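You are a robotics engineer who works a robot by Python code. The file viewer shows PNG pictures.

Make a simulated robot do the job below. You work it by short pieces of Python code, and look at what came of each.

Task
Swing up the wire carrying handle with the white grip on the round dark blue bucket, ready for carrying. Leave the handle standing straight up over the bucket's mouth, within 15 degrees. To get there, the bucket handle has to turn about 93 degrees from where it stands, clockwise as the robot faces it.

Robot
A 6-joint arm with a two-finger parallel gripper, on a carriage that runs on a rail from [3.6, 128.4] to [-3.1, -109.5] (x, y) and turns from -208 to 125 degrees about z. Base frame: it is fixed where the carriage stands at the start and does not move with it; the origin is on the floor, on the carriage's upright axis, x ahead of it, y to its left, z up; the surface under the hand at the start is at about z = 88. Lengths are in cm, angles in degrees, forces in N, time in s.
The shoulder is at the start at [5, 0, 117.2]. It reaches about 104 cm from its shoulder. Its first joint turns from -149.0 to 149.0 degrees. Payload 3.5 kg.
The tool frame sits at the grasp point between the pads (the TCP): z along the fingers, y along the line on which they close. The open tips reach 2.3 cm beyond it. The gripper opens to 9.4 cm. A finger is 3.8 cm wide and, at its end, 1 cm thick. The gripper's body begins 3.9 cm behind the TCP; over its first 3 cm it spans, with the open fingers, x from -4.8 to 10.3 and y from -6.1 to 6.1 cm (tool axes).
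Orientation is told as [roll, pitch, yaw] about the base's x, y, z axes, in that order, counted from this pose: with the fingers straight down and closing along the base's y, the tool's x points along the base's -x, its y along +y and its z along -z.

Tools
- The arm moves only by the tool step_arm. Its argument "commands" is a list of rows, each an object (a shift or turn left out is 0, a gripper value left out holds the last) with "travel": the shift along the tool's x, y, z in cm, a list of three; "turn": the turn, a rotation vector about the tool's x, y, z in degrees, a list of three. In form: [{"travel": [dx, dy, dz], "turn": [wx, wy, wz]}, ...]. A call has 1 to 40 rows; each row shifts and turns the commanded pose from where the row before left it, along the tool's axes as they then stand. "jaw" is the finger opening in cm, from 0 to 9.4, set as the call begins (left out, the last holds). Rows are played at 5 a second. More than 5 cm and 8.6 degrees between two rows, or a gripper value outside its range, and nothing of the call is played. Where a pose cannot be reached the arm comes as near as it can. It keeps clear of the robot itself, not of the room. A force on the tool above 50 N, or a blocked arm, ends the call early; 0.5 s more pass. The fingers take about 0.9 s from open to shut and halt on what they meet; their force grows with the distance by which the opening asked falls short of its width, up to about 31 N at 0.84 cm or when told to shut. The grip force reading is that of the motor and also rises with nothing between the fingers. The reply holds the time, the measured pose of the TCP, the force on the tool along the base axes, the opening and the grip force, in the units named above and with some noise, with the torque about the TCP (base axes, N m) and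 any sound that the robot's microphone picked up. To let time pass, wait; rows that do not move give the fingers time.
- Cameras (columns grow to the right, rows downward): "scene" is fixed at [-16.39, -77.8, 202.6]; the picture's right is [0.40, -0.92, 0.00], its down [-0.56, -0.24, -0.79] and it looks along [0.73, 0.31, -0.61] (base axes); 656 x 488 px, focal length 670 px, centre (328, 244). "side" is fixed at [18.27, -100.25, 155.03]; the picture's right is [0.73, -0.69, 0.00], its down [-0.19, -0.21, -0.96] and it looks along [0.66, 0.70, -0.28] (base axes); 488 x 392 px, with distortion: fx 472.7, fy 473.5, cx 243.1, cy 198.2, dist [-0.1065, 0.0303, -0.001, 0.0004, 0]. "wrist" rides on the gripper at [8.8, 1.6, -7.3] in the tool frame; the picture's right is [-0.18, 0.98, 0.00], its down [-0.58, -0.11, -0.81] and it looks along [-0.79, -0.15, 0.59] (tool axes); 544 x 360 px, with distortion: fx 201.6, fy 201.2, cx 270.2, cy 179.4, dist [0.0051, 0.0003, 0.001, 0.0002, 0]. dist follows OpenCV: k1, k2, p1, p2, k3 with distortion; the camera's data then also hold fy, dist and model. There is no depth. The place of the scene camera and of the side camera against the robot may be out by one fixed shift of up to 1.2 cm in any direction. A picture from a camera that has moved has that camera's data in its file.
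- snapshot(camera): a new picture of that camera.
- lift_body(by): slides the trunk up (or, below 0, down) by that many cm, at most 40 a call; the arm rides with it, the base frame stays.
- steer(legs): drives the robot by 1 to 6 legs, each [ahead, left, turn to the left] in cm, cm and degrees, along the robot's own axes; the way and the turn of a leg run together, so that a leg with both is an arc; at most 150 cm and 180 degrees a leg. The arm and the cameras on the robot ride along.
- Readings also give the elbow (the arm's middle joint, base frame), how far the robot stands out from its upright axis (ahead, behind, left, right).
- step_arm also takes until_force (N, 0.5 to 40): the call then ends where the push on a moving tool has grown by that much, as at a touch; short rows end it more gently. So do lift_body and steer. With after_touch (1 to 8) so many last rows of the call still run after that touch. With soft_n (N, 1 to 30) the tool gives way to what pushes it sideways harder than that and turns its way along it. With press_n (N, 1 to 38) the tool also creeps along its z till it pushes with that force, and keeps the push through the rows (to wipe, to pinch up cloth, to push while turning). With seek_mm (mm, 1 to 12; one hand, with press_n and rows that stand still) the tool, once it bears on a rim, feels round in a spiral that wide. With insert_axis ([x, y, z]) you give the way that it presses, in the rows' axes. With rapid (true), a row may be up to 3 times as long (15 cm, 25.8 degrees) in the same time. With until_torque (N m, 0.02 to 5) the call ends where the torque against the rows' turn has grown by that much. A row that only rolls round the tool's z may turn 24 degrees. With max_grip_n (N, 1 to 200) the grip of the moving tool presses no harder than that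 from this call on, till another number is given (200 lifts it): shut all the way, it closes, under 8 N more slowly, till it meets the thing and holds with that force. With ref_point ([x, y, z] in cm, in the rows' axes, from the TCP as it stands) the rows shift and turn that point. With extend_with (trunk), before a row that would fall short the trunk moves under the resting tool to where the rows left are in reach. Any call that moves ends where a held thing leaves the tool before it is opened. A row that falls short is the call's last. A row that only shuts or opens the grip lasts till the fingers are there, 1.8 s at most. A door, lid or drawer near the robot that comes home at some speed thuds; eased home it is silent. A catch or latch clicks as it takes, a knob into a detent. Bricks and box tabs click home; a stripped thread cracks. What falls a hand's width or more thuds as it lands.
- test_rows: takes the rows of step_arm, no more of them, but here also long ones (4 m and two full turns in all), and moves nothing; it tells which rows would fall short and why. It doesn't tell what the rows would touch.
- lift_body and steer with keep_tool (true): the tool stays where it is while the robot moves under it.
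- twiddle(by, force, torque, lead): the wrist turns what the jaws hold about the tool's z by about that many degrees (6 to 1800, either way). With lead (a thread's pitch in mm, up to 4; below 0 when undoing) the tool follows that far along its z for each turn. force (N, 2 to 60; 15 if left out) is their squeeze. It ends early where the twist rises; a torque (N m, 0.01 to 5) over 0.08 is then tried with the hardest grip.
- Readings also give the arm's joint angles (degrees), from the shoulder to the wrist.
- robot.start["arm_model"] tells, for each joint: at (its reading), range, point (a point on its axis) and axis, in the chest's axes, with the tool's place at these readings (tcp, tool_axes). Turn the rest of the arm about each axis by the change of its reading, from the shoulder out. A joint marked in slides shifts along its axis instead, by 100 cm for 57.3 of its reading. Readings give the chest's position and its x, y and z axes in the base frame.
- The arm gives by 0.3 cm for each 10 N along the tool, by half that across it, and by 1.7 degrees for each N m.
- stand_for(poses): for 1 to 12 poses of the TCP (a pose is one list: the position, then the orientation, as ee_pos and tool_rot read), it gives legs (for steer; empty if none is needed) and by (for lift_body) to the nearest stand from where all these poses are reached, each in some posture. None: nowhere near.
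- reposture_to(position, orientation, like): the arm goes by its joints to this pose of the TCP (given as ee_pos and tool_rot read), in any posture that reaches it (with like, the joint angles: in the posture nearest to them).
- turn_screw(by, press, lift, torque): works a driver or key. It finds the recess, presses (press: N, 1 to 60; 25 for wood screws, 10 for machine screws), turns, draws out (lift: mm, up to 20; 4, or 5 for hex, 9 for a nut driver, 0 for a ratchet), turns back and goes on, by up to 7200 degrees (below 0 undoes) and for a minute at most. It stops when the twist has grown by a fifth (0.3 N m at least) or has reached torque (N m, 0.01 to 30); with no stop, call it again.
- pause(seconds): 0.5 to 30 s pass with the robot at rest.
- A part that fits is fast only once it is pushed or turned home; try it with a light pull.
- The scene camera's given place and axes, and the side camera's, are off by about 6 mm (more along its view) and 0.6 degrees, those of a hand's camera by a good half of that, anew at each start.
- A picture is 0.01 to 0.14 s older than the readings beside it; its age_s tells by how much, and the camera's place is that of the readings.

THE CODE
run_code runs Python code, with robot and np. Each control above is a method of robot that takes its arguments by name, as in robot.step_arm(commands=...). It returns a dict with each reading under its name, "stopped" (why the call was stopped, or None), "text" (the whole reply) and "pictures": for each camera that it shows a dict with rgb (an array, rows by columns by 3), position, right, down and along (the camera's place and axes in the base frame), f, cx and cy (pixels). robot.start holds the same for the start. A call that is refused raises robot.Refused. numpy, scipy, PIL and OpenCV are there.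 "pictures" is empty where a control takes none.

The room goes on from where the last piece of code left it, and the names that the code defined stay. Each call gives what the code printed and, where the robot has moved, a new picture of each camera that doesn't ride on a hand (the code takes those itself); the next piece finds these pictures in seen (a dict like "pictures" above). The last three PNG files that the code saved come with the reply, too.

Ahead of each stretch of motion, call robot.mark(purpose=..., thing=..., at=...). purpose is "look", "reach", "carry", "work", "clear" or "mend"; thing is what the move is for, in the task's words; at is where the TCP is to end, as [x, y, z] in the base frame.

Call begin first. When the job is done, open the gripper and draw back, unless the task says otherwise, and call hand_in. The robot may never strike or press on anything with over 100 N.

Request:
begin()

```text
The code runs in /workdir/runs/start0.
t: 0.0
ee_pos: [57.58, -2.42, 100.04]
tool_rot: [0.0, 0.0, 0.0]
force: [0.6, 0.2, -0.1]
wrist_torque: [0.0, 0.01, 0.01]
gripper_width: 9.37
gripper_force: 0.1
joint angles: [2.6, 0.0, 3.6, 3.6, 0.0, -90.0, -2.6]
elbow: [47.55, -1.96, 117.26]
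trunk travel left (down, up): [-69.7, 27.3]
robot x, y, heading: [-0.05, 0.21, -0.1]
stands out: [62.4, 28.7, 149.7, 130.9]
chest position: [-0.1, 0.01, 117.24]
chest axes: [[1.0, 0.0, 0.0], [0.0, 1.0, 0.0], [0.0, 0.0, 1.0]]
at 0 s; pictures: scene, side
```

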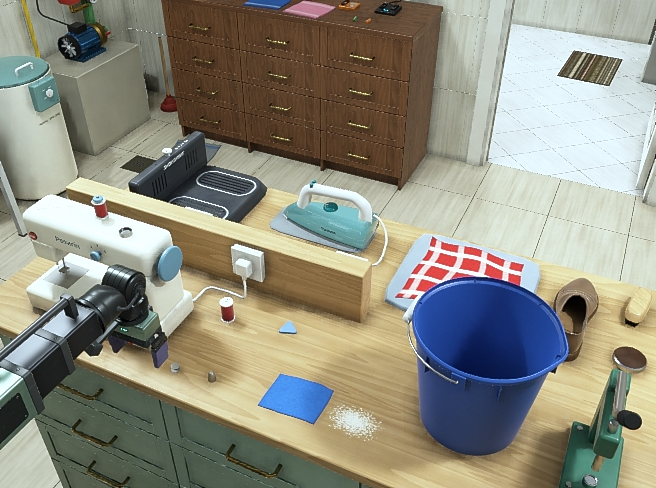

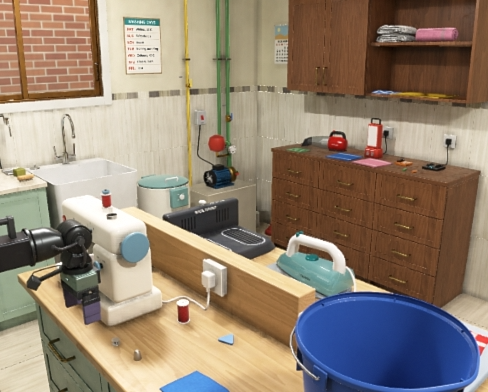

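```python
from PIL import Image
import cv2
print(robot.start.keys())
print(robot.start['arm_model'])
P=robot.start['pictures']
for k,v in P.items():
    print(k,{a:b for a,b in v.items() if a!='rgb'})
def crop(img,box,s,name):
    im=Image.fromarray(img).crop(box); im=im.resize((im.width*s,im.height*s),Image.BICUBIC); im.save(name)
crop(P['scene']['rgb'],(390,260,590,470),5,'a.png')
crop(P['side']['rgb'],(275,275,488,392),5,'b.png')
w=robot.snapshot(camera='wrist')
print(w['text'])
W=w['pictures']['wrist']
print({a:b for a,b in W.items() if a!='rgb'})
crop(W['rgb'],(0,0,544,360),2,'c.png')
```

```text
dict_keys(['stopped', 'text', 't', 'ee_pos', 'tool_rot', 'force', 'wrist_torque', 'gripper_width', 'gripper_force', 'joint angles', 'elbow', 'trunk travel left (down, up)', 'robot x, y, heading', 'stands out', 'chest position', 'chest axes', 'pictures', 'arm_model'])
{'at': [2.6, 0.0, 3.63, 3.63, 0.0, -90.0, -2.6], 'range': [[-147.0, 147.0], [0.0, 0.0], [0.0, 14.0], [0.0, 14.0], [-164.0, 164.0], [-115.0, 115.0], [-172.0, 172.0]], 'point': [[5.0, 0.0, -11.0], [5.0, 0.0, 0.0], [39.3, -1.56, 0.0], [47.62, -1.93, 0.0], [47.62, -1.93, 0.0], [57.61, -2.39, 0.0], [57.61, -2.39, -6.5]], 'axis': [[0.0, 0.0, -1.0], [0.0, 0.0, 0.0], [0.999, -0.0453, 0.0], [0.999, -0.0453, 0.0], [0.999, -0.0453, 0.0], [-0.0453, -0.999, 0.0001], [0.0, 0.0, -1.0]], 'slides': [False, False, True, True, False, False, False], 'tcp': [57.61, -2.39, -17.2], 'tool_axes': [[-1.0, 0.0, 0.0], [0.0, 1.0, 0.0], [0.0, 0.0, -1.0]]}
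scene {'position': array([-16.39, -77.8 , 202.6 ]), 'right': array([ 0.3966, -0.918 ,  0.    ]), 'down': array([-0.5622, -0.2429, -0.7905]), 'along': array([ 0.7257,  0.3135, -0.6125]), 'f': 670.4, 'cx': 328.0, 'cy': 244.0, 'age_s': 0.102}
wrist {'position': array([ 48.69,  -0.63, 107.44]), 'right': array([1.849e-01, 9.828e-01, 6.000e-04]), 'down': array([ 0.58  , -0.1096,  0.8073]), 'along': array([ 0.7934, -0.1488, -0.5901]), 'f': 201.6, 'cx': 270.2, 'cy': 179.4, 'fy': 201.2, 'dist': array([0.0051, 0.0003, 0.001 , 0.0002, 0.    ]), 'model': 'radial', 'age_s': 0.036}
side {'position': array([  18.27, -100.25,  155.03]), 'right': array([ 0.7279, -0.6857,  0.    ]), 'down': array([-0.1932, -0.2051, -0.9595]), 'along': array([ 0.6579,  0.6984, -0.2817]), 'f': 472.7, 'cx': 243.1, 'cy': 198.2, 'fy': 473.5, 'dist': array([-0.1065,  0.0303, -0.001 ,  0.0004,  0.    ]), 'model': 'radial', 'age_s': 0.099}
taken
{'position': array([ 48.69,  -0.63, 107.44]), 'right': array([1.849e-01, 9.828e-01, 6.000e-04]), 'down': array([ 0.58  , -0.1096,  0.8073]), 'along': array([ 0.7934, -0.1488, -0.5901]), 'f': 201.6, 'cx': 270.2, 'cy': 179.4, 'fy': 201.2, 'dist': array([0.0051, 0.0003, 0.001 , 0.0002, 0.    ]), 'model': 'radial', 'age_s': 0.036}
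at 0 s; pictures: a.png, b.png, c.png
```

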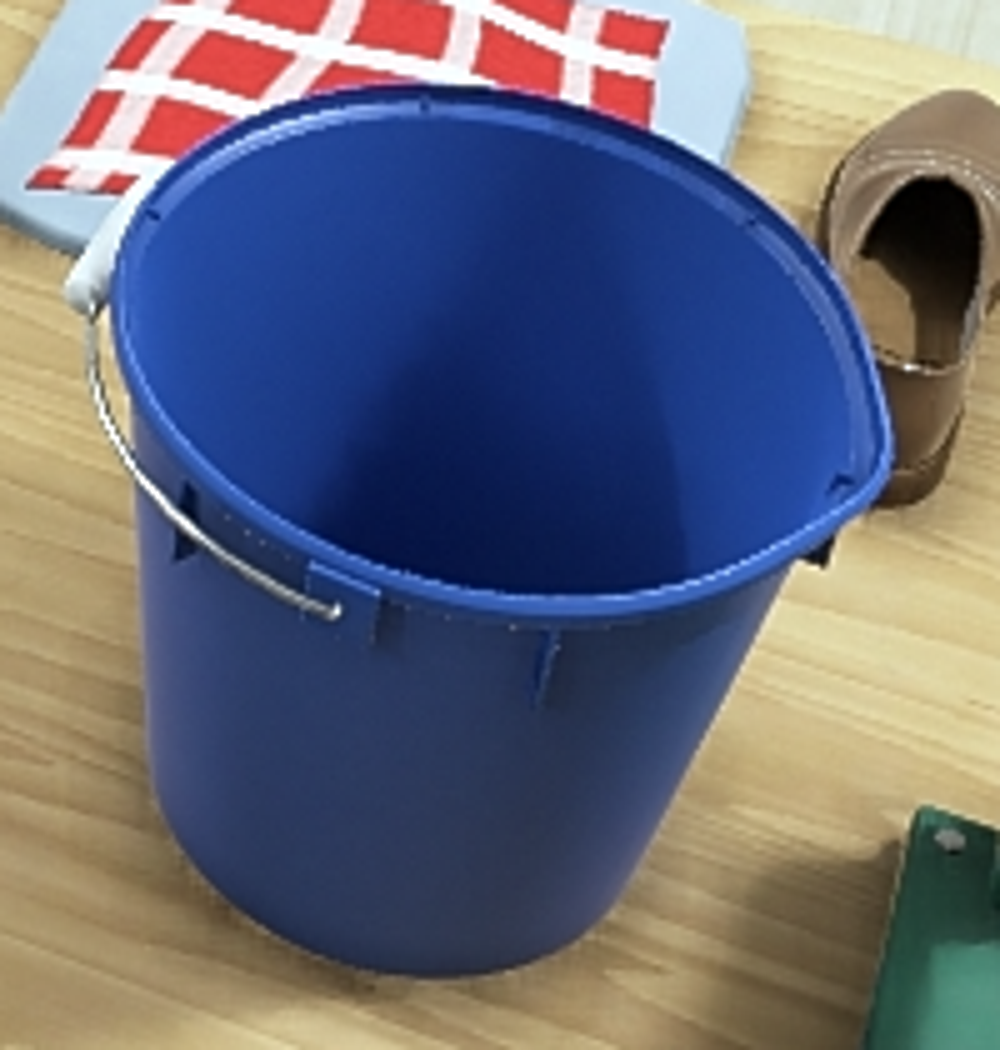

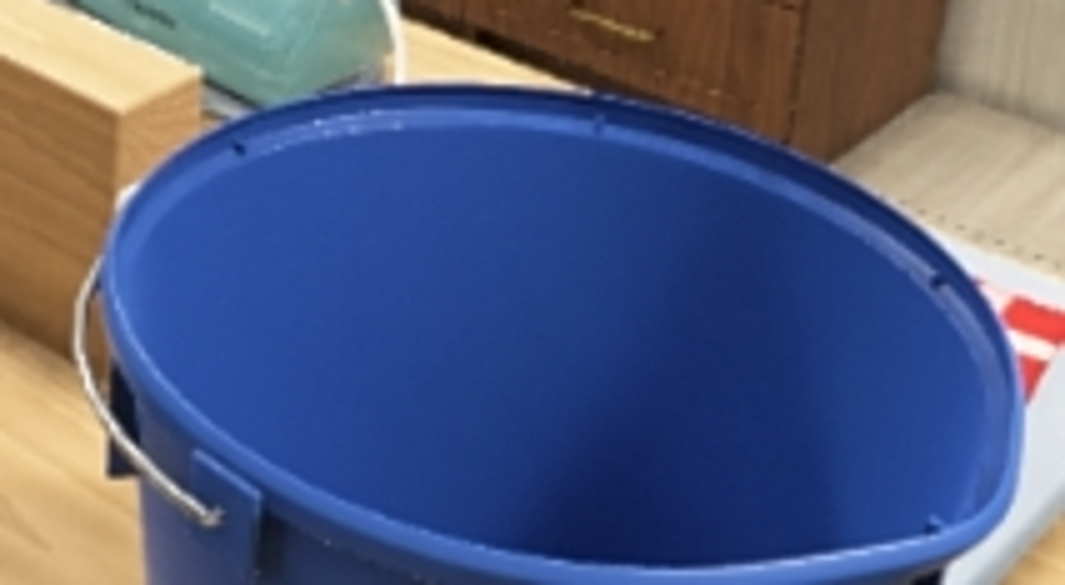

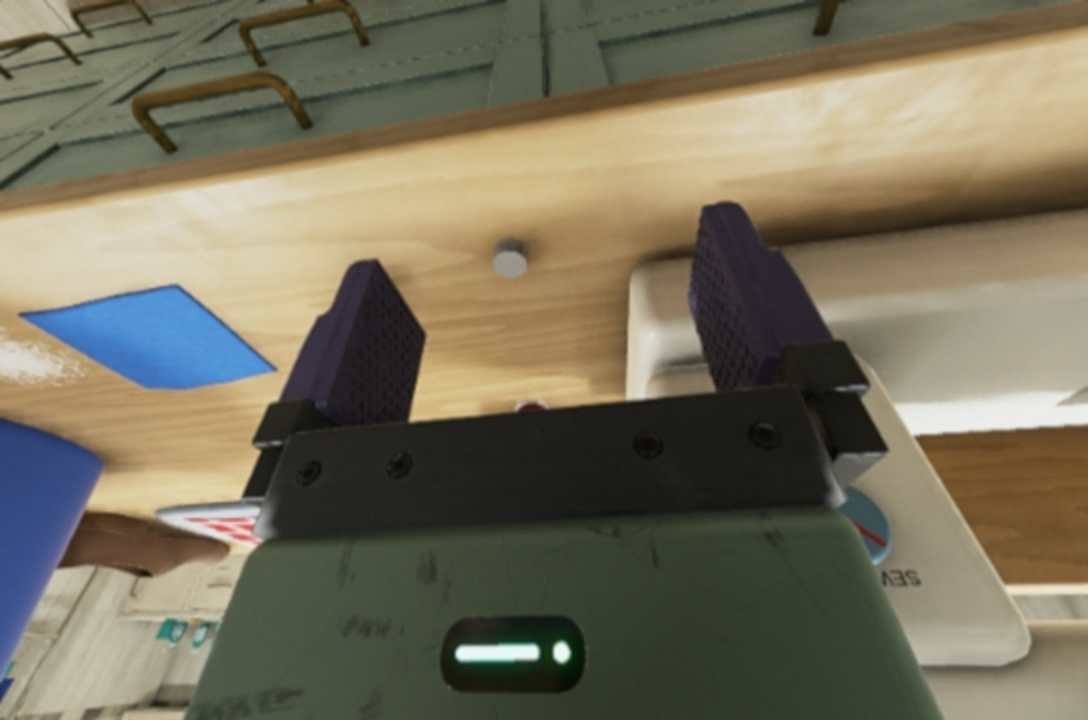

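```python
from scipy.optimize import least_squares
from scipy.spatial.transform import Rotation as Rot
def Kd(c):
    K=np.array([[c['f'],0,c['cx']],[0,c.get('fy',c['f']),c['cy']],[0,0,1.]])
    return K,np.array(c.get('dist',np.zeros(5)),float)
def Rc(c): return np.array([c['right'],c['down'],c['along']],float)
def proj(c,X):
    X=np.atleast_2d(X).astype(float); K,d=Kd(c)
    Y=(X-c['position'])@Rc(c).T
    return cv2.projectPoints(Y,np.zeros(3),np.zeros(3),K,d)[0].reshape(-1,2)
def ray(c,uv):
    K,d=Kd(c); n=cv2.undistortPoints(np.array([[uv]],float),K,d).ravel()
    v=Rc(c).T@np.array([n[0],n[1],1]); return v/np.linalg.norm(v)
def tri(*obs):
    A=np.zeros((3,3));b=np.zeros(3)
    for c,uv in obs:
        v=ray(c,uv);M=np.eye(3)-np.outer(v,v);A+=M;b+=M@c['position']
    X=np.linalg.solve(A,b)
    return X,[np.linalg.norm(np.cross(X-c['position'],ray(c,uv))) for c,uv in obs]
def onz(c,uv,z):
    v=ray(c,uv);return c['position']+v*(z-c['position'][2])/v[2]
S=P['scene'];D=P['side']
sa=lambda x,y:(390+x/5-0.5,260+y/5-0.5)
sb=lambda x,y:(275+x/5-0.5,275+y/5-0.5)
print('pivot',tri((S,sa(335,610)),(D,sb(212,518))))
print('lug TL',tri((S,sa(310,565)),(D,sb(197,452))))
print('lug TR',tri((S,sa(380,592)),(D,sb(260,494))))
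print('notch1',tri((S,sa(153,214)),(D,sb(238,149))))
print('notch2',tri((S,sa(427,105)),(D,sb(600,124))))
print('notch3',tri((S,sa(752,222)),(D,sb(938,281))))
print('notch4',tri((S,sa(840,485)),(D,sb(934,523))))
print('thimble',tri((S,(212,376)),(D,(137,354))))
print('spool top',tri((S,(226.5,301.5)),(D,(182.5,302.5))))
print('chalk',tri((S,(288.5,327.5)),(D,(227,340))))
crop(S['rgb'],(395,285,475,395),10,'a.png')
crop(D['rgb'],(280,295,340,392),10,'b.png')
crop(S['rgb'],(0,240,240,440),4,'c.png')
```

```text
pivot (array([ 62.81427403, -67.69645792, 113.30737399]), [np.float64(0.061984854743966485), np.float64(0.06198485474398807)])
lug TL (array([ 63.43962259, -66.53712445, 114.50742112]), [np.float64(0.11901167248716679), np.float64(0.11901167248714624)])
lug TR (array([ 62.99999972, -69.06533081, 114.70822973]), [np.float64(0.09698566026626168), np.float64(0.09698566026623325)])
notch1 (array([ 78.71600217, -56.20272351, 114.06989717]), [np.float64(0.05188231273799314), np.float64(0.051882312737981745)])
notch2 (array([ 88.99565107, -64.47542048, 114.32910743]), [np.float64(0.0627936976558496), np.float64(0.06279369765581343)])
notch3 (array([ 87.02031776, -77.63525478, 114.48625096]), [np.float64(0.08829037305786139), np.float64(0.08829037305786878)])
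notch4 (array([ 74.08506053, -82.79612494, 115.00212186]), [np.float64(0.23102915362542942), np.float64(0.23102915362541854)])
thimble (array([ 64.14310434, -15.37755512,  89.78793397]), [np.float64(0.23658580599493118), np.float64(0.23658580599494372)])
spool top (array([82.38460103, -8.83618233, 93.96645939]), [np.float64(0.1346235472371458), np.float64(0.13462354723713418)])
chalk (array([ 84.83517614, -23.78546931,  88.75301606]), [np.float64(0.020729471532465602), np.float64(0.020729471532487127)])
at 0 s; pictures: a.png, b.png, c.png
```

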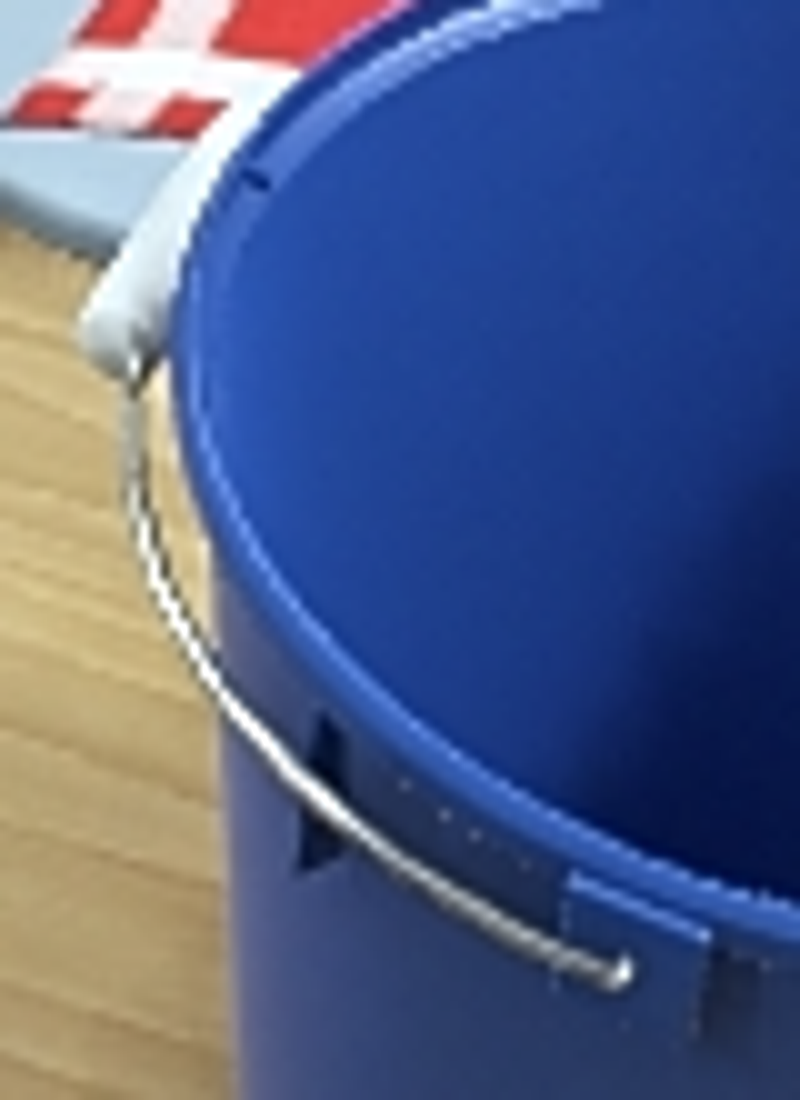

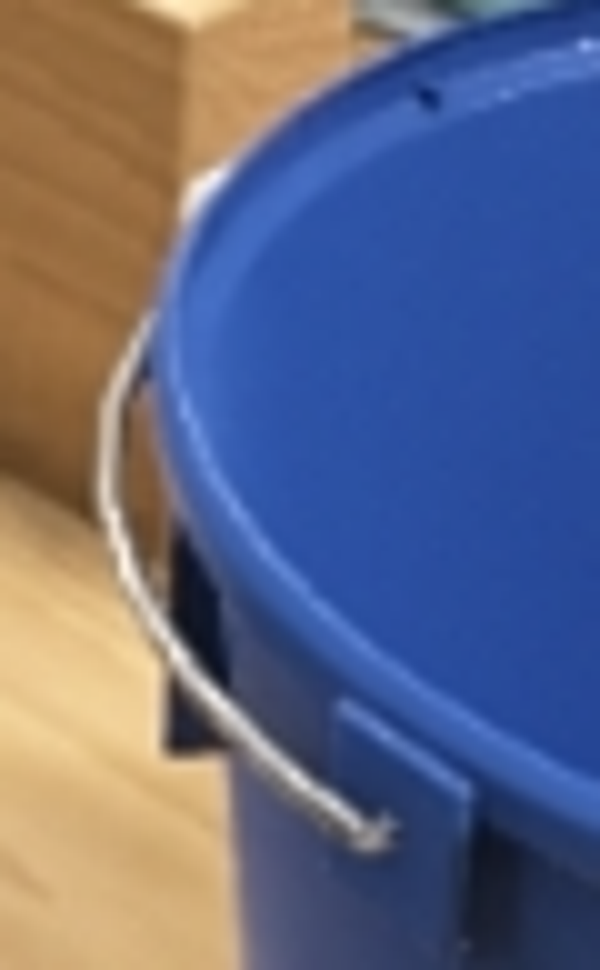

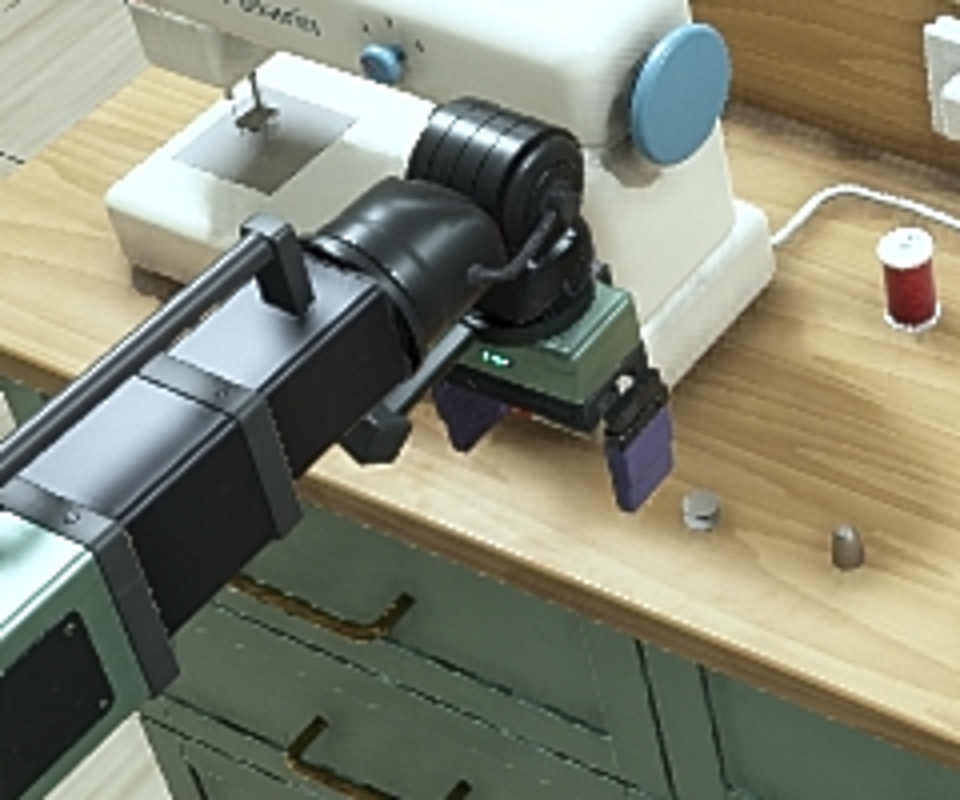

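```python
rimS=[sa(*p) for p in [(112,300),(118,252),(140,205),(200,148),(260,113),(330,92),(420,83),(500,87),(580,103),(660,135),(730,175),(790,225)]]
rimD=[sb(*p) for p in [(103,275),(112,235),(140,185),(200,138),(280,105),(380,88),(480,84),(600,92),(700,113),(800,147),(880,190)]]
def res(p):
    cx,cy,z,r=p; out=[]
    for c,pts in((S,rimS),(D,rimD)):
        for uv in pts:
            X=onz(c,uv,z); out.append(np.hypot(X[0]-cx,X[1]-cy)-r)
    return out
f=least_squares(res,[76,-69,115,14]);print(f.x,np.round(f.fun,2))
C=f.x
wS=[(395+x/10-.5,285+y/10-.5) for x,y in [(620,975),(550,950),(470,912),(400,868),(320,805),(250,735),(195,655),(155,575),(135,500),(130,430),(135,365)]]
wD=[(280+x/10-.5,295+y/10-.5) for x,y in [(372,836),(300,785),(230,720),(180,660),(135,585),(110,510),(110,430),(128,365),(150,322)]]
piv=np.array([62.81,-67.70,113.31])
ax=np.array([C[0]-piv[0],C[1]-piv[1],0]);print(np.linalg.norm(ax));ax/=np.linalg.norm(ax);print(ax,np.degrees(np.arctan2(ax[1],ax[0])))
u=np.array([-ax[1],ax[0],0]);Z=np.array([0,0,1.])
O=np.array([C[0],C[1],piv[2]])
for ang in (0,-3,-6):
    a=np.radians(ang);e=u*np.cos(a)+Z*np.sin(a);n=np.cross(ax,e)
    print(ang)
    for c,pts in((S,wS),(D,wD)):
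        L=[]
        for uv in pts:
            v=ray(c,uv);X=c['position']+v*((O-c['position'])@n)/(v@n);L.append(((X-O)@ax,(X-O)@e))
        print(np.round(L,1).tolist())
ee=np.array(robot.start['ee_pos'])
pts=[ee+np.array([dx,dy,-2.3]) for dx in(-1,1) for dy in(-5.7,-4.7,4.7,5.7)]
def overlay(c,pts,box,s,name):
    im=Image.fromarray(c['rgb']).crop(box); im=np.array(im.resize((im.width*s,im.height*s),Image.BICUBIC))
    for uv in proj(c,np.array(pts)):
        cv2.circle(im,(int((uv[0]+.5-box[0])*s),int((uv[1]+.5-box[1])*s)),2,(255,0,0),-1)
    Image.fromarray(im).save(name)
overlay(S,pts,(90,300,190,390),9,'a.png')
overlay(D,pts,(45,255,135,355),9,'b.png')
print('bobbin',tri((S,(175,367)),(D,(115.5,342))), tri((S,(175,367)),(W,(255,129))))
```

```text
[ 76.63954176 -69.65315857 115.44360012  13.55494665] [ 0.35  0.3   0.2  -0.07 -0.06 -0.11 -0.17 -0.12 -0.08 -0.21 -0.23 -0.23
  0.   -0.13 -0.15 -0.18 -0.14 -0.22 -0.14  0.22  0.36  0.47  0.35]
13.96678393820257
[ 0.99017367 -0.13984311  0.        ] -8.038768079931884
0
[[-14.2, -0.0], [-14.3, 1.2], [-14.2, 2.7], [-13.9, 4.2], [-13.3, 6.0], [-12.4, 7.8], [-11.2, 9.4], [-9.8, 10.9], [-8.2, 12.1], [-6.7, 13.0], [-5.0, 13.6]]
[[-13.9, 0.0], [-13.9, 1.5], [-13.7, 3.2], [-13.4, 4.7], [-12.7, 6.5], [-11.7, 8.2], [-10.3, 9.8], [-8.8, 11.1], [-7.7, 11.9]]
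-3
[[-14.2, -0.0], [-14.2, 1.2], [-14.1, 2.8], [-13.7, 4.2], [-13.0, 6.1], [-12.1, 7.9], [-10.7, 9.6], [-9.3, 11.1], [-7.7, 12.3], [-6.0, 13.2], [-4.3, 13.9]]
[[-13.9, 0.1], [-13.9, 1.5], [-13.6, 3.3], [-13.1, 4.9], [-12.3, 6.9], [-11.2, 8.7], [-9.7, 10.5], [-8.1, 11.9], [-6.9, 12.7]]
-6
[[-14.2, -0.0], [-14.1, 1.2], [-13.9, 2.8], [-13.5, 4.3], [-12.7, 6.2], [-11.7, 8.1], [-10.3, 9.8], [-8.7, 11.4], [-7.0, 12.6], [-5.3, 13.6], [-3.6, 14.3]]
[[-13.9, 0.1], [-13.8, 1.6], [-13.4, 3.6], [-12.8, 5.3], [-11.9, 7.3], [-10.7, 9.3], [-9.0, 11.3], [-7.4, 12.8], [-6.1, 13.7]]
bobbin (array([63.85883463, -5.71600286, 88.53491659]), [np.float64(0.11262641897156851), np.float64(0.11262641897156984)]) (array([64.14573773, -5.4134729 , 88.03137035]), [np.float64(0.05826994160815663), np.float64(0.058269941608183315)])
at 0 s; pictures: a.png, b.png
```

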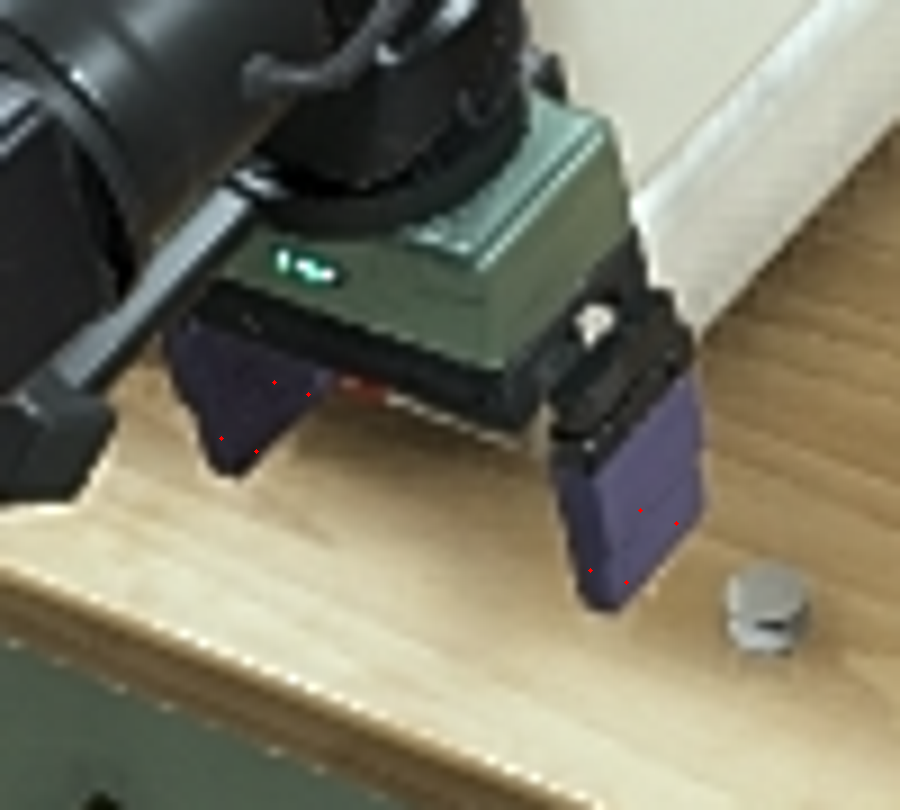

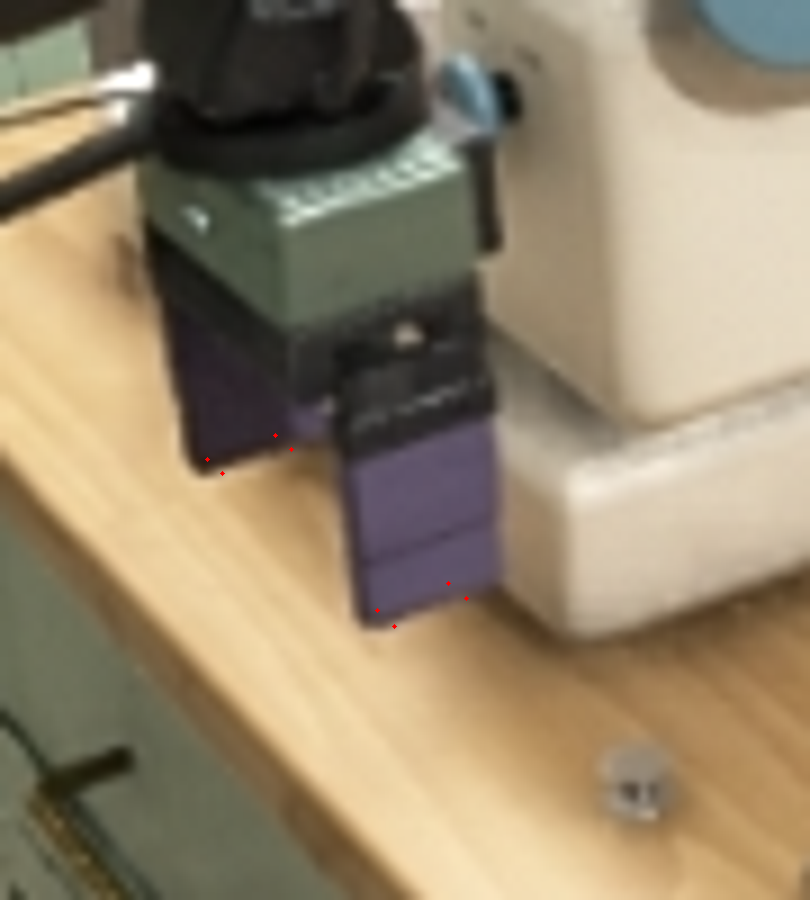

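```python
print('divider top corner',tri((S,(360,278)),(D,(298.5,297))),tri((S,(371,262)),(D,(315,289))))
print('wheel',tri((S,(170,263)),(D,(135,246))))
O=np.array([76.5,-69.55,113.3]);th=np.radians(-8.8)
ax=np.array([np.cos(th),np.sin(th),0]);u=np.array([-ax[1],ax[0],0])
R0=np.diag([-1.,1,-1])
def rpy2R(r): return Rot.from_euler('xyz',r,degrees=True).as_matrix()@R0
def R2rpy(R): return Rot.from_matrix(R@R0.T).as_euler('xyz',degrees=True)
def pose(ang,r,s=0):
    a=np.radians(ang);e=u*np.cos(a)+Z*np.sin(a)
    z=-e;x=-ax;y=np.cross(z,x)
    return O+r*e+s*ax,np.column_stack([x,y,z])
poses=[pose(-3,24),pose(-3,16),pose(45,16),pose(90,16),pose(90,26)]
pl=[list(p)+list(R2rpy(R)) for p,R in poses];print(np.round(pl,1))
print(robot.stand_for(poses=[[float(x) for x in p] for p in pl])['text'])
def rows_from(p,R,path):
    rows=[]
    for q,Q in path:
        rows.append({'travel':[float(x) for x in R.T@(q-p)],'turn':[float(x) for x in Rot.from_matrix(R.T@Q).as_rotvec(degrees=True)]})
        p,R=q,Q
    return rows
# as if the carriage had gone 35 cm along the rail
sh=np.array([-1.0,-35,0])
path=[(p-sh,R) for p,R in poses]
print(robot.test_rows(commands=rows_from(ee,R0,path))['text'])
a=np.radians(-3);e=u*np.cos(a)+Z*np.sin(a);n=np.cross(ax,e)
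pts=[O+14.5*e+s*ax+1.0*(np.cos(t)*e+np.sin(t)*n) for s in(-4.5,4.5) for t in np.linspace(0,6.28,16)]+[O+14.1*np.cos(t)*ax+14.5*np.sin(t)*e for t in np.linspace(0,np.pi,40)]
overlay(S,pts,(395,285,475,395),10,'a.png');overlay(D,pts,(280,295,340,392),10,'b.png')
```

```text
divider top corner (array([ 93.42959033, -38.53332779, 102.97685984]), [np.float64(0.3551213414398266), np.float64(0.3551213414398477)]) (array([ 99.17050233, -38.92694194, 103.27292037]), [np.float64(0.1372176826281289), np.float64(0.13721768262815062)])
wheel (array([ 73.69855623,  -1.5233399 , 110.09050443]), [np.float64(0.21160765651922384), np.float64(0.21160765651918145)])
[[ 80.2 -45.9 112.  -93.    0.   -8.8]
 [ 78.9 -53.8 112.5 -93.    0.   -8.8]
 [ 78.2 -58.4 124.6 -45.    0.   -8.8]
 [ 76.5 -69.6 129.3  -0.    0.   -8.8]
 [ 76.5 -69.6 139.3  -0.    0.   -8.8]]
legs: None
by: None
would fall short: row 1, 2, 3, 4, 5 (row 1: the arm can't take that pose from this posture; short by 27.5 cm and 92.0 degrees; no clear posture reaches the last pose from here; with extend_with the robot looks for a place from which the rows are in reach)
at 0 s; pictures: scene, side, a.png, b.png
```

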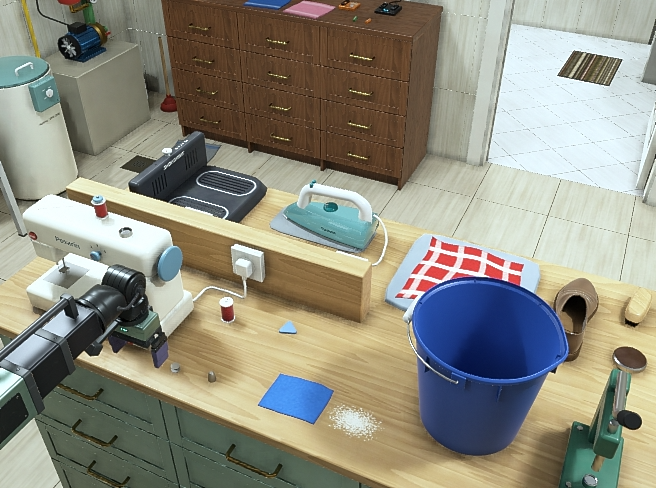

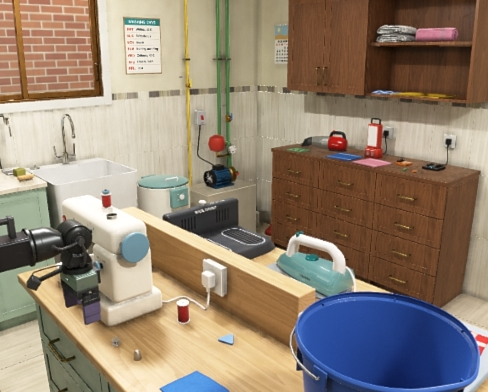

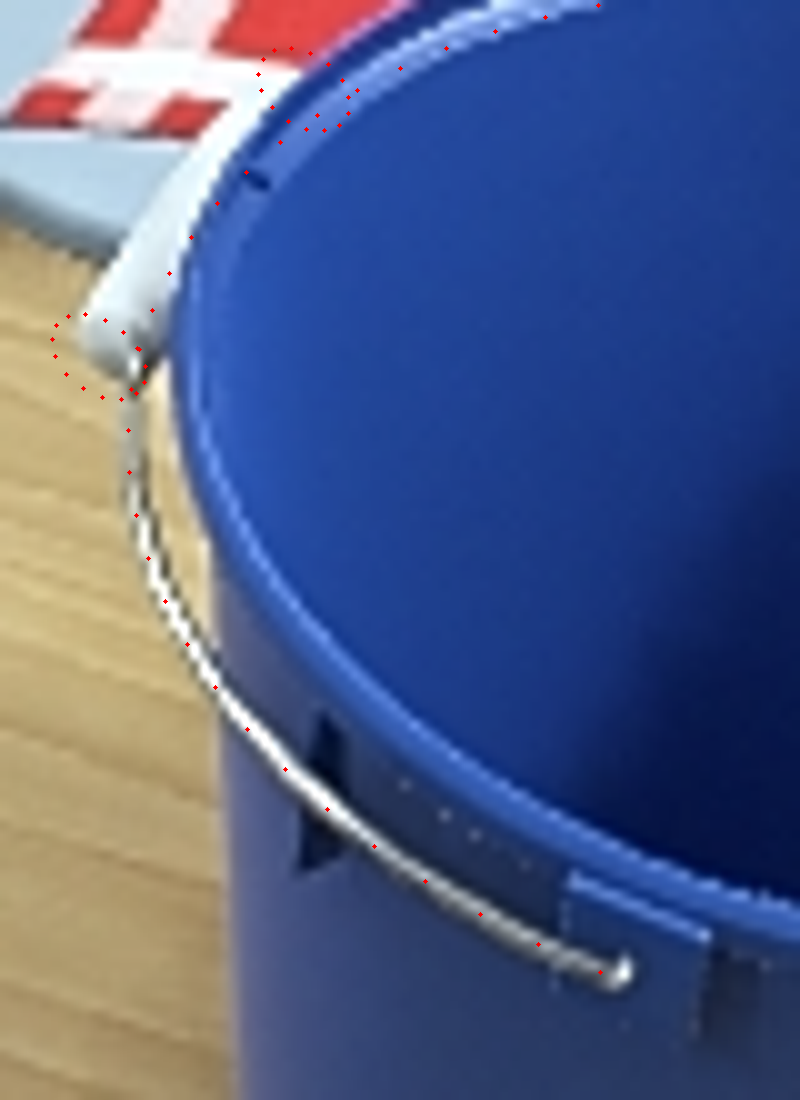

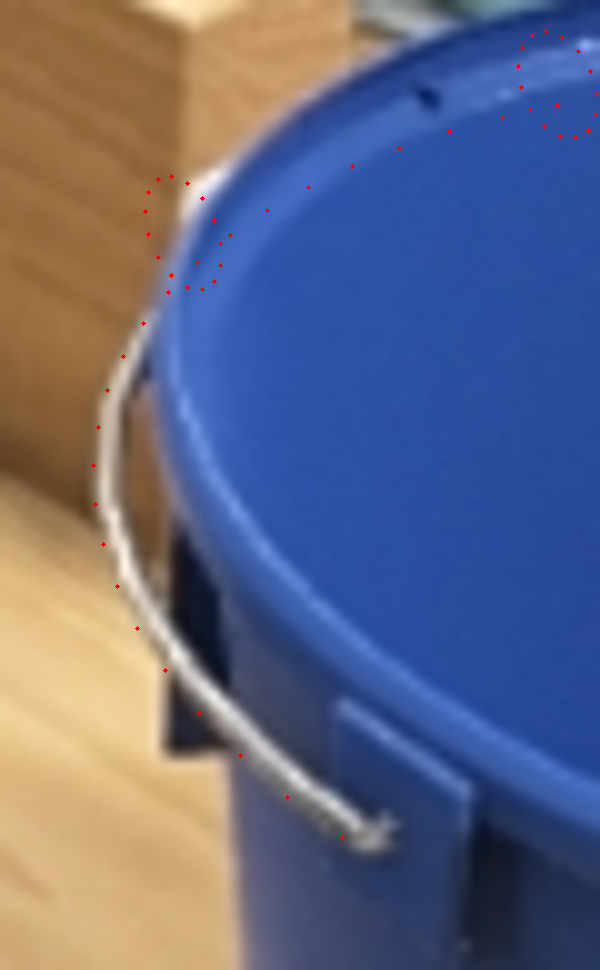

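```python
def T(path,p=None,R=None):
    p=ee if p is None else p;R=R0 if R is None else R
    return robot.test_rows(commands=rows_from(p,R,path))['text']
for d in [(0,0,2),(0,0,5),(0,0,10),(0,0,20),(0,0,26),(0,0,30),(0,0,-5),(10,0,0),(30,-10,0),(0,-20,0)]:
    print(d,T([(ee+np.array(d),R0)]))
for r in (-20,-45,-90):
    print(r,T([(ee+np.array([0,-20,17.2*(1-np.cos(np.radians(r)))]),rpy2R([r,0,0]))]))
for p in pl: print(np.round(p,1),robot.stand_for(poses=[[float(x) for x in p]])['text'])
```

```text
(0, 0, 2) would fall short: row 1 (row 1: the arm can't take that pose from this posture; short by 2.0 cm and 0.0 degrees; no clear posture reaches the last pose from here; with extend_with the robot looks for a place from which the rows are in reach)
(0, 0, 5) would fall short: row 1 (row 1: the arm can't take that pose from this posture; short by 5.1 cm and 0.0 degrees; the last pose is in reach with the trunk moved by 5.0 cm; with extend_with the robot looks for a place from which the rows are in reach)
(0, 0, 10) would fall short: row 1 (row 1: the arm can't take that pose from this posture; short by 10.1 cm and 0.0 degrees; the last pose is in reach with the trunk moved by 10.0 cm; with extend_with the robot looks for a place from which the rows are in reach)
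(0, 0, 20) would fall short: row 1 (row 1: the arm can't take that pose from this posture; short by 20.1 cm and 0.0 degrees; the last pose is in reach with the trunk moved by 20.0 cm; with extend_with the robot looks for a place from which the rows are in reach)
(0, 0, 26) would fall short: row 1 (row 1: the arm can't take that pose from this posture; short by 26.1 cm and 0.0 degrees; no clear posture reaches the last pose from here; with extend_with the robot looks for a place from which the rows are in reach)
(0, 0, 30) would fall short: row 1 (row 1: the arm can't take that pose from this posture; short by 30.1 cm and 0.0 degrees; no clear posture reaches the last pose from here; with extend_with the robot looks for a place from which the rows are in reach)
(0, 0, -5) would fall short: row 1 (row 1: the arm can't take that pose from this posture; short by 4.9 cm and 0.0 degrees; the last pose is in reach with the trunk moved by -5.0 cm; with extend_with the robot looks for a place from which the rows are in reach)
(10, 0, 0) every row is in reach
(30, -10, 0) every row is in reach
(0, -20, 0) every row is in reach
-20 would fall short: row 1 (row 1: the arm can't take that pose from this posture; short by 15.0 cm and 15.0 degrees; another posture of the arm reaches the last pose; with extend_with the robot looks for a place from which the rows are in reach)
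-45 would fall short: row 1 (row 1: the arm can't take that pose from this posture; short by 20.1 cm and 44.0 degrees; another posture of the arm reaches the last pose; with extend_with the robot looks for a place from which the rows are in reach)
-90 would fall short: row 1 (row 1: the arm can't take that pose from this posture; short by 26.3 cm and 89.0 degrees; another posture of the arm reaches the last pose; with extend_with the robot looks for a place from which the rows are in reach)
[ 80.2 -45.9 112.  -93.    0.   -8.8] legs: None
by: None
[ 78.9 -53.8 112.5 -93.    0.   -8.8] legs: None
by: None
[ 78.2 -58.4 124.6 -45.    0.   -8.8] legs: None
by: None
[ 76.5 -69.6 129.3  -0.    0.   -8.8] legs: None
by: None
[ 76.5 -69.6 139.3  -0.    0.   -8.8] legs: None
by: None
at 0 s; pictures: scene, side
```

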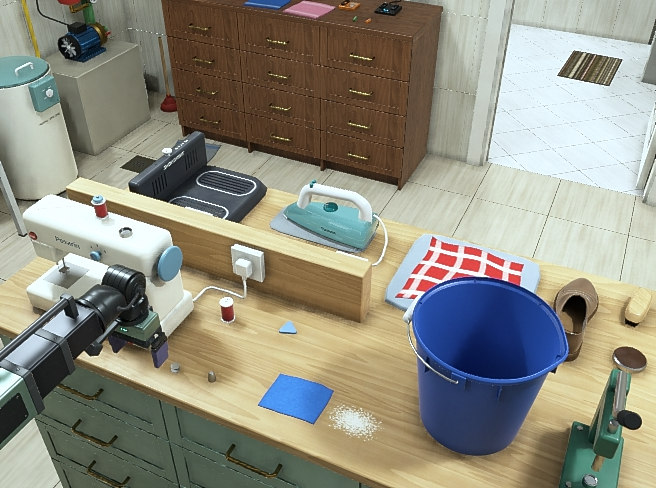

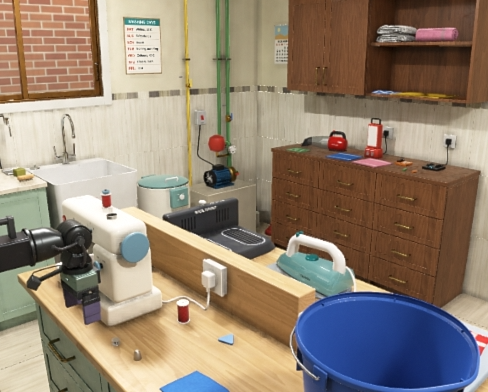

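```python
for dz in (0.1,0.2,0.3,0.5,1.0):
    print(dz,T([(ee+np.array([0,0,dz]),R0)]))
print('small',T([(ee+np.array([0,0,0.1*i]),R0) for i in range(1,31)]))
from scipy.spatial.transform import Slerp
def wpath(p0,Ra,p1,Rb,n):
    w0=p0-17.2*Ra[:,2];w1=p1-17.2*Rb[:,2];sl=Slerp([0,1],Rot.from_matrix([Ra,Rb]));out=[]
    for t in np.linspace(0,1,n+1)[1:]:
        R=sl(t).as_matrix();out.append((w0+(w1-w0)*t+17.2*R[:,2],R))
    return out
R1=rpy2R([-76,0,-8.8]);w1=np.array([83,5,117.24]);p1=w1+17.2*R1[:,2]
print(T(wpath(ee,R0,p1,R1,14)))
w1=np.array([83,5,120]);p1=w1+17.2*R1[:,2]
print(T(wpath(ee,R0,p1,R1,14)))
print([m for m in dir(robot) if not m.startswith('_')])
```

```text
0.1 every row is in reach
0.2 every row is in reach
0.3 would fall short: row 1 (row 1: the arm can't take that pose from this posture; short by 0.3 cm and 0.0 degrees; no clear posture reaches the last pose from here; with extend_with the robot looks for a place from which the rows are in reach)
0.5 would fall short: row 1 (row 1: the arm can't take that pose from this posture; short by 0.5 cm and 0.0 degrees; no clear posture reaches the last pose from here; it does with the tool turned by [-15.0, 0.0, 0.0] degrees about the base axes; with extend_with the robot looks for a place from which the rows are in reach)
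1.0 would fall short: row 1 (row 1: the arm can't take that pose from this posture; short by 1.0 cm and 0.0 degrees; no clear posture reaches the last pose from here; with extend_with the robot looks for a place from which the rows are in reach)
small would fall short: row 9, 12, 15, 18, 27, 30 (row 9: the arm can't take that pose from this posture; short by 0.3 cm and 0.0 degrees; no clear posture reaches the last pose from here; with extend_with the robot looks for a place from which the rows are in reach)
every row is in reach
would fall short: row 2, 4, 5, 6, 7, 8, 9, 10, 11, 12, 13, 14 (row 2: the arm can't take that pose from this posture; short by 2.1 cm and 5.0 degrees; no clear posture reaches the last pose from here; with extend_with the robot looks for a place from which the rows are in reach)
['Refused', 'start']
at 0 s; pictures: scene, side
```

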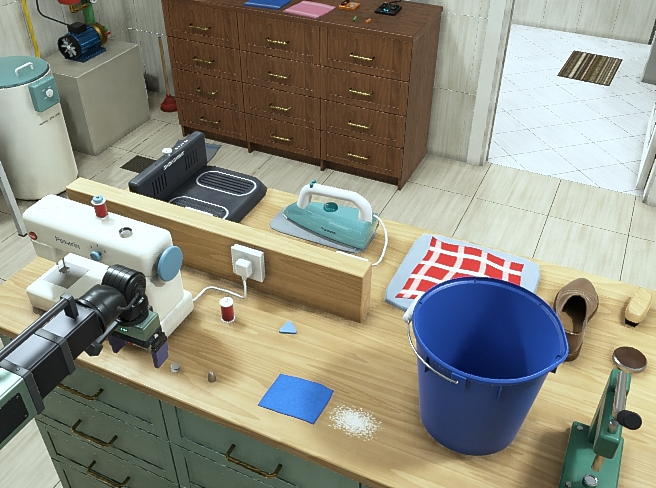

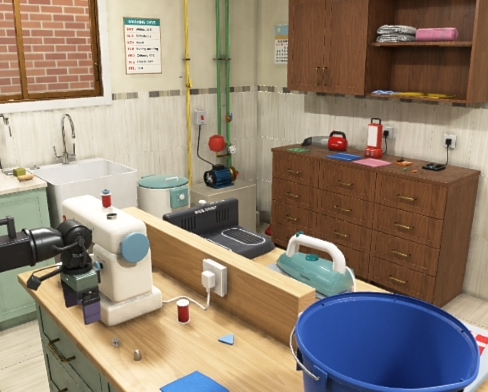

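```python
for st in (0.05,0.1,0.1,0.15,0.2,0.26,0.3,0.5,1.0,-0.1,-0.5):
    print(st,T([(ee+np.array([0,0,st*i]),R0) for i in range(1,25)])[:230])
```

```text
0.05 would fall short: row 16 (row 16: the arm can't take that pose from this posture; short by 0.3 cm and 0.0 degrees; no clear posture reaches the last pose from here; with extend_with the robot looks for a place from which the rows 
0.1 would fall short: row 9, 12, 15, 18 (row 9: the arm can't take that pose from this posture; short by 0.3 cm and 0.0 degrees; no clear posture reaches the last pose from here; it does with the tool turned by [-30.0, 0.0, 0.0] degre
0.1 would fall short: row 9, 12, 15, 18 (row 9: the arm can't take that pose from this posture; short by 0.3 cm and 0.0 degrees; no clear posture reaches the last pose from here; it does with the tool turned by [-30.0, 0.0, 0.0] degre
0.15 would fall short: row 2, 8, 12, 14, 16, 22, 24 (row 2: the arm can't take that pose from this posture; short by 0.3 cm and 0.0 degrees; no clear posture reaches the last pose from here; with extend_with the robot looks for a place
0.2 would fall short: row 2, 4, 6, 8, 10, 12, 14, 16, 18, 20, 22, 24 (row 2: the arm can't take that pose from this posture; short by 0.4 cm and 0.0 degrees; no clear posture reaches the last pose from here; with extend_with the robot
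0.26 would fall short: row 4, 6, 10, 18, 21, 23 (row 4: the arm can't take that pose from this posture; short by 0.5 cm and 0.0 degrees; no clear posture reaches the last pose from here; with extend_with the robot looks for a place fro
0.3 would fall short: row 1, 2, 4, 6, 7, 8, 10, 12, 13, 14, 16, 21, 23, 24 (row 1: the arm can't take that pose from this posture; short by 0.3 cm and 0.0 degrees; no clear posture reaches the last pose from here; with extend_with the
0.5 would fall short: row 1, 2, 3, 4, 5, 6, 7, 8, 9, 10, 11, 12, 13, 14, 15, 16, 17, 18, 19, 20, 21, 22, 23, 24 (row 1: the arm can't take that pose from this posture; short by 0.5 cm and 0.0 degrees; no clear posture reaches the last
1.0 would fall short: row 1, 2, 3, 4, 5, 6, 7, 8, 9, 10, 11, 12, 13, 14, 15, 16, 17, 18, 19, 20, 21, 22, 23, 24 (row 1: the arm can't take that pose from this posture; short by 1.0 cm and 0.0 degrees; no clear posture reaches the last
-0.1 would fall short: row 3, 6, 21, 24 (row 3: the arm can't take that pose from this posture; short by 0.3 cm and 0.0 degrees; no clear posture reaches the last pose from here; with extend_with the robot looks for a place from which 
-0.5 would fall short: row 1, 2, 3, 4, 5, 6, 7, 8, 9, 10, 11, 12, 13, 14, 15, 16, 17, 18, 19, 20, 21, 22, 23, 24 (row 1: the arm can't take that pose from this posture; short by 0.5 cm and 0.0 degrees; no clear posture reaches the last
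at 0 s; pictures: scene, side
```

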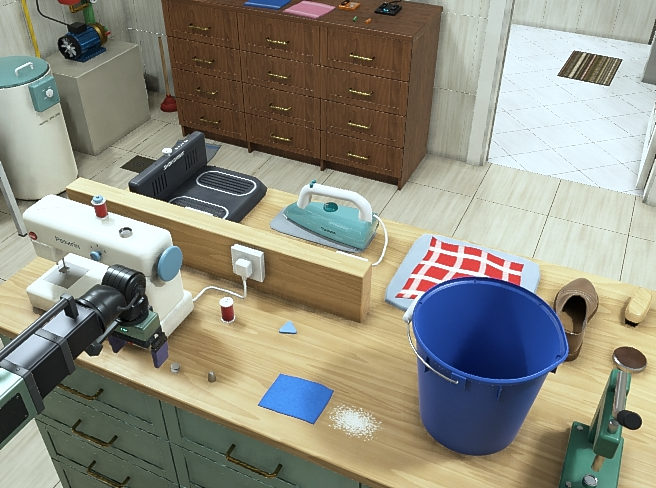

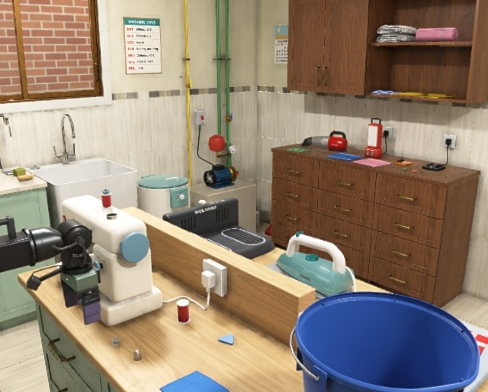

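```python
pp,Rp=pose(-3,22)
robot.mark(purpose='reach',thing='white grip of the bucket handle',at=[float(x) for x in pp])
r=robot.steer(legs=[[-0.8,-28,0]]);print(r['text'])
p=np.array(r['ee_pos']);R=rpy2R(r['tool_rot'])
path=wpath(p,R,pp,Rp,13)
rows=rows_from(p,R,path)
print(max(np.linalg.norm(x['travel']) for x in rows),max(np.linalg.norm(x['turn']) for x in rows))
r=robot.step_arm(commands=rows,jaw=4.0);print(r['text'])
```

```text
t: 2.1
ee_pos: [56.85, -30.19, 99.94]
tool_rot: [0.0, 0.0, 0.1]
force: [-0.4, 0.2, -0.1]
wrist_torque: [0.0, 0.02, 0.0]
gripper_width: 9.37
gripper_force: 0.0
joint angles: [2.6, 0.0, 3.6, 3.6, 0.0, -90.0, -2.6]
elbow: [46.64, -29.91, 117.21]
trunk travel left (down, up): [-69.7, 27.3]
robot x, y, heading: [-0.75, -27.85, 0.1]
stands out: [62.4, 28.7, 177.7, 103.0]
chest position: [-0.82, -27.95, 117.22]
chest axes: [[1.0, 0.0031, 0.0], [-0.0031, 1.0, 0.0002], [0.0, -0.0002, 1.0]]
2.851521968513669 7.179028605054682
t: 3.1
ee_pos: [57.56, -31.12, 99.97]
tool_rot: [-2.7, 0.1, 0.2]
force: [0.6, -0.1, 0.2]
wrist_torque: [0.01, 0.01, 0.05]
gripper_width: 3.98
gripper_force: 0.0
joint angles: [2.6, 0.0, 3.9, 3.9, -2.7, -90.0, -2.6]
elbow: [47.59, -29.94, 117.1]
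out of reach, approached as far as the arm can: row 1 (row 1: the arm can't take that pose from this posture; short by 1.6 cm and 4.0 degrees)
joints allow a turn about the tool's z of: [170.0, -170.0]
trunk travel left (down, up): [-69.7, 27.3]
robot x, y, heading: [-0.83, -28.04, 0.4]
stands out: [63.2, 28.7, 177.7, 102.9]
chest position: [-0.82, -27.99, 117.22]
chest axes: [[1.0, 0.0031, 0.0], [-0.0031, 1.0, 0.0], [0.0, 0.0, 1.0]]
at 3 s; pictures: scene, side
```

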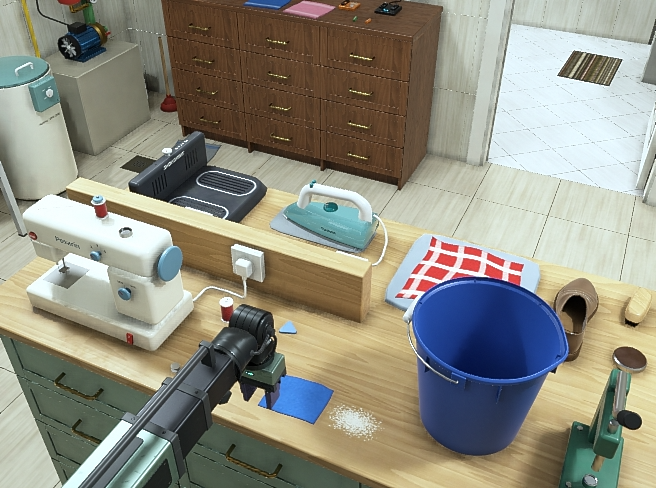

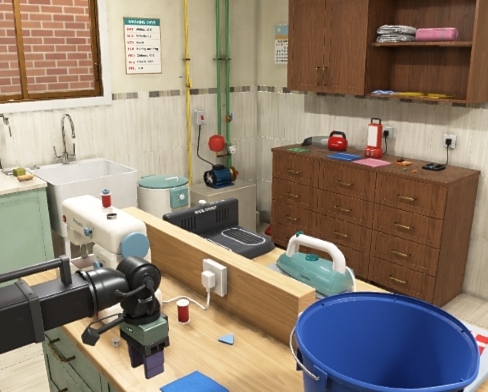

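```python
def Rb(beta):
    b=np.radians(beta);z=-u*np.cos(b)+Z*np.sin(b);x=-ax
    return np.column_stack([x,np.cross(z,x),z])
def tip_pose(ut,beta,H,g=9.4):
    R=Rb(beta);off=19.5*R[:,2]+g/2*R[:,1]
    w=O+u*(ut-off@u);w[2]=H
    return w+17.2*R[:,2],R
def cur(r): return np.array(r['ee_pos']),rpy2R(r['tool_rot'])
def Hof(p,R): return (p-17.2*R[:,2])[2]
pp,Rp=tip_pose(18.5,-44,128.5)
robot.mark(purpose='reach',thing='white grip of the bucket handle',at=[float(x) for x in pp])
r=robot.lift_body(by=11.3);print(r['text'])
p,R=cur(r);H=Hof(p,R);print(H)
pp,Rp=tip_pose(18.5,-44,H)
path=wpath(p,R,pp,Rp,10)
for q,Q in path:
    t=q+2.3*Q[:,2]-4.7*Q[:,1];print(np.round([np.hypot(*(t-O)[:2]),t[2]],1),end=' ')
rows=rows_from(p,R,path)
print(robot.test_rows(commands=rows)['text'])
```

```text
t: 4.7
ee_pos: [57.67, -31.05, 111.46]
tool_rot: [-2.7, 0.1, 0.2]
force: [0.2, 0.4, -0.1]
wrist_torque: [0.0, -0.01, -0.03]
gripper_width: 3.98
gripper_force: 0.0
joint angles: [2.6, 0.0, 3.9, 3.9, -2.7, -90.0, -2.6]
elbow: [47.44, -29.85, 129.12]
trunk travel left (down, up): [-81.0, 16.0]
robot x, y, heading: [-0.83, -28.04, 0.4]
stands out: [63.1, 28.7, 177.7, 102.9]
chest position: [-0.81, -28.03, 128.44]
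chest axes: [[1.0, 0.0031, 0.0001], [-0.0031, 1.0, 0.0001], [-0.0001, -0.0001, 1.0]]
128.64087968133646
[ 35.4 109.9] [ 32.3 110.4] [ 29.2 111.1] [ 26.2 111.9] [ 23.4 112.8] [ 20.6 113.8] [ 18.1 114.9] [ 15.7 116. ] [ 13.6 117.2] [ 12.  118.5] every row is in reach
at 5 s; pictures: scene, side
```

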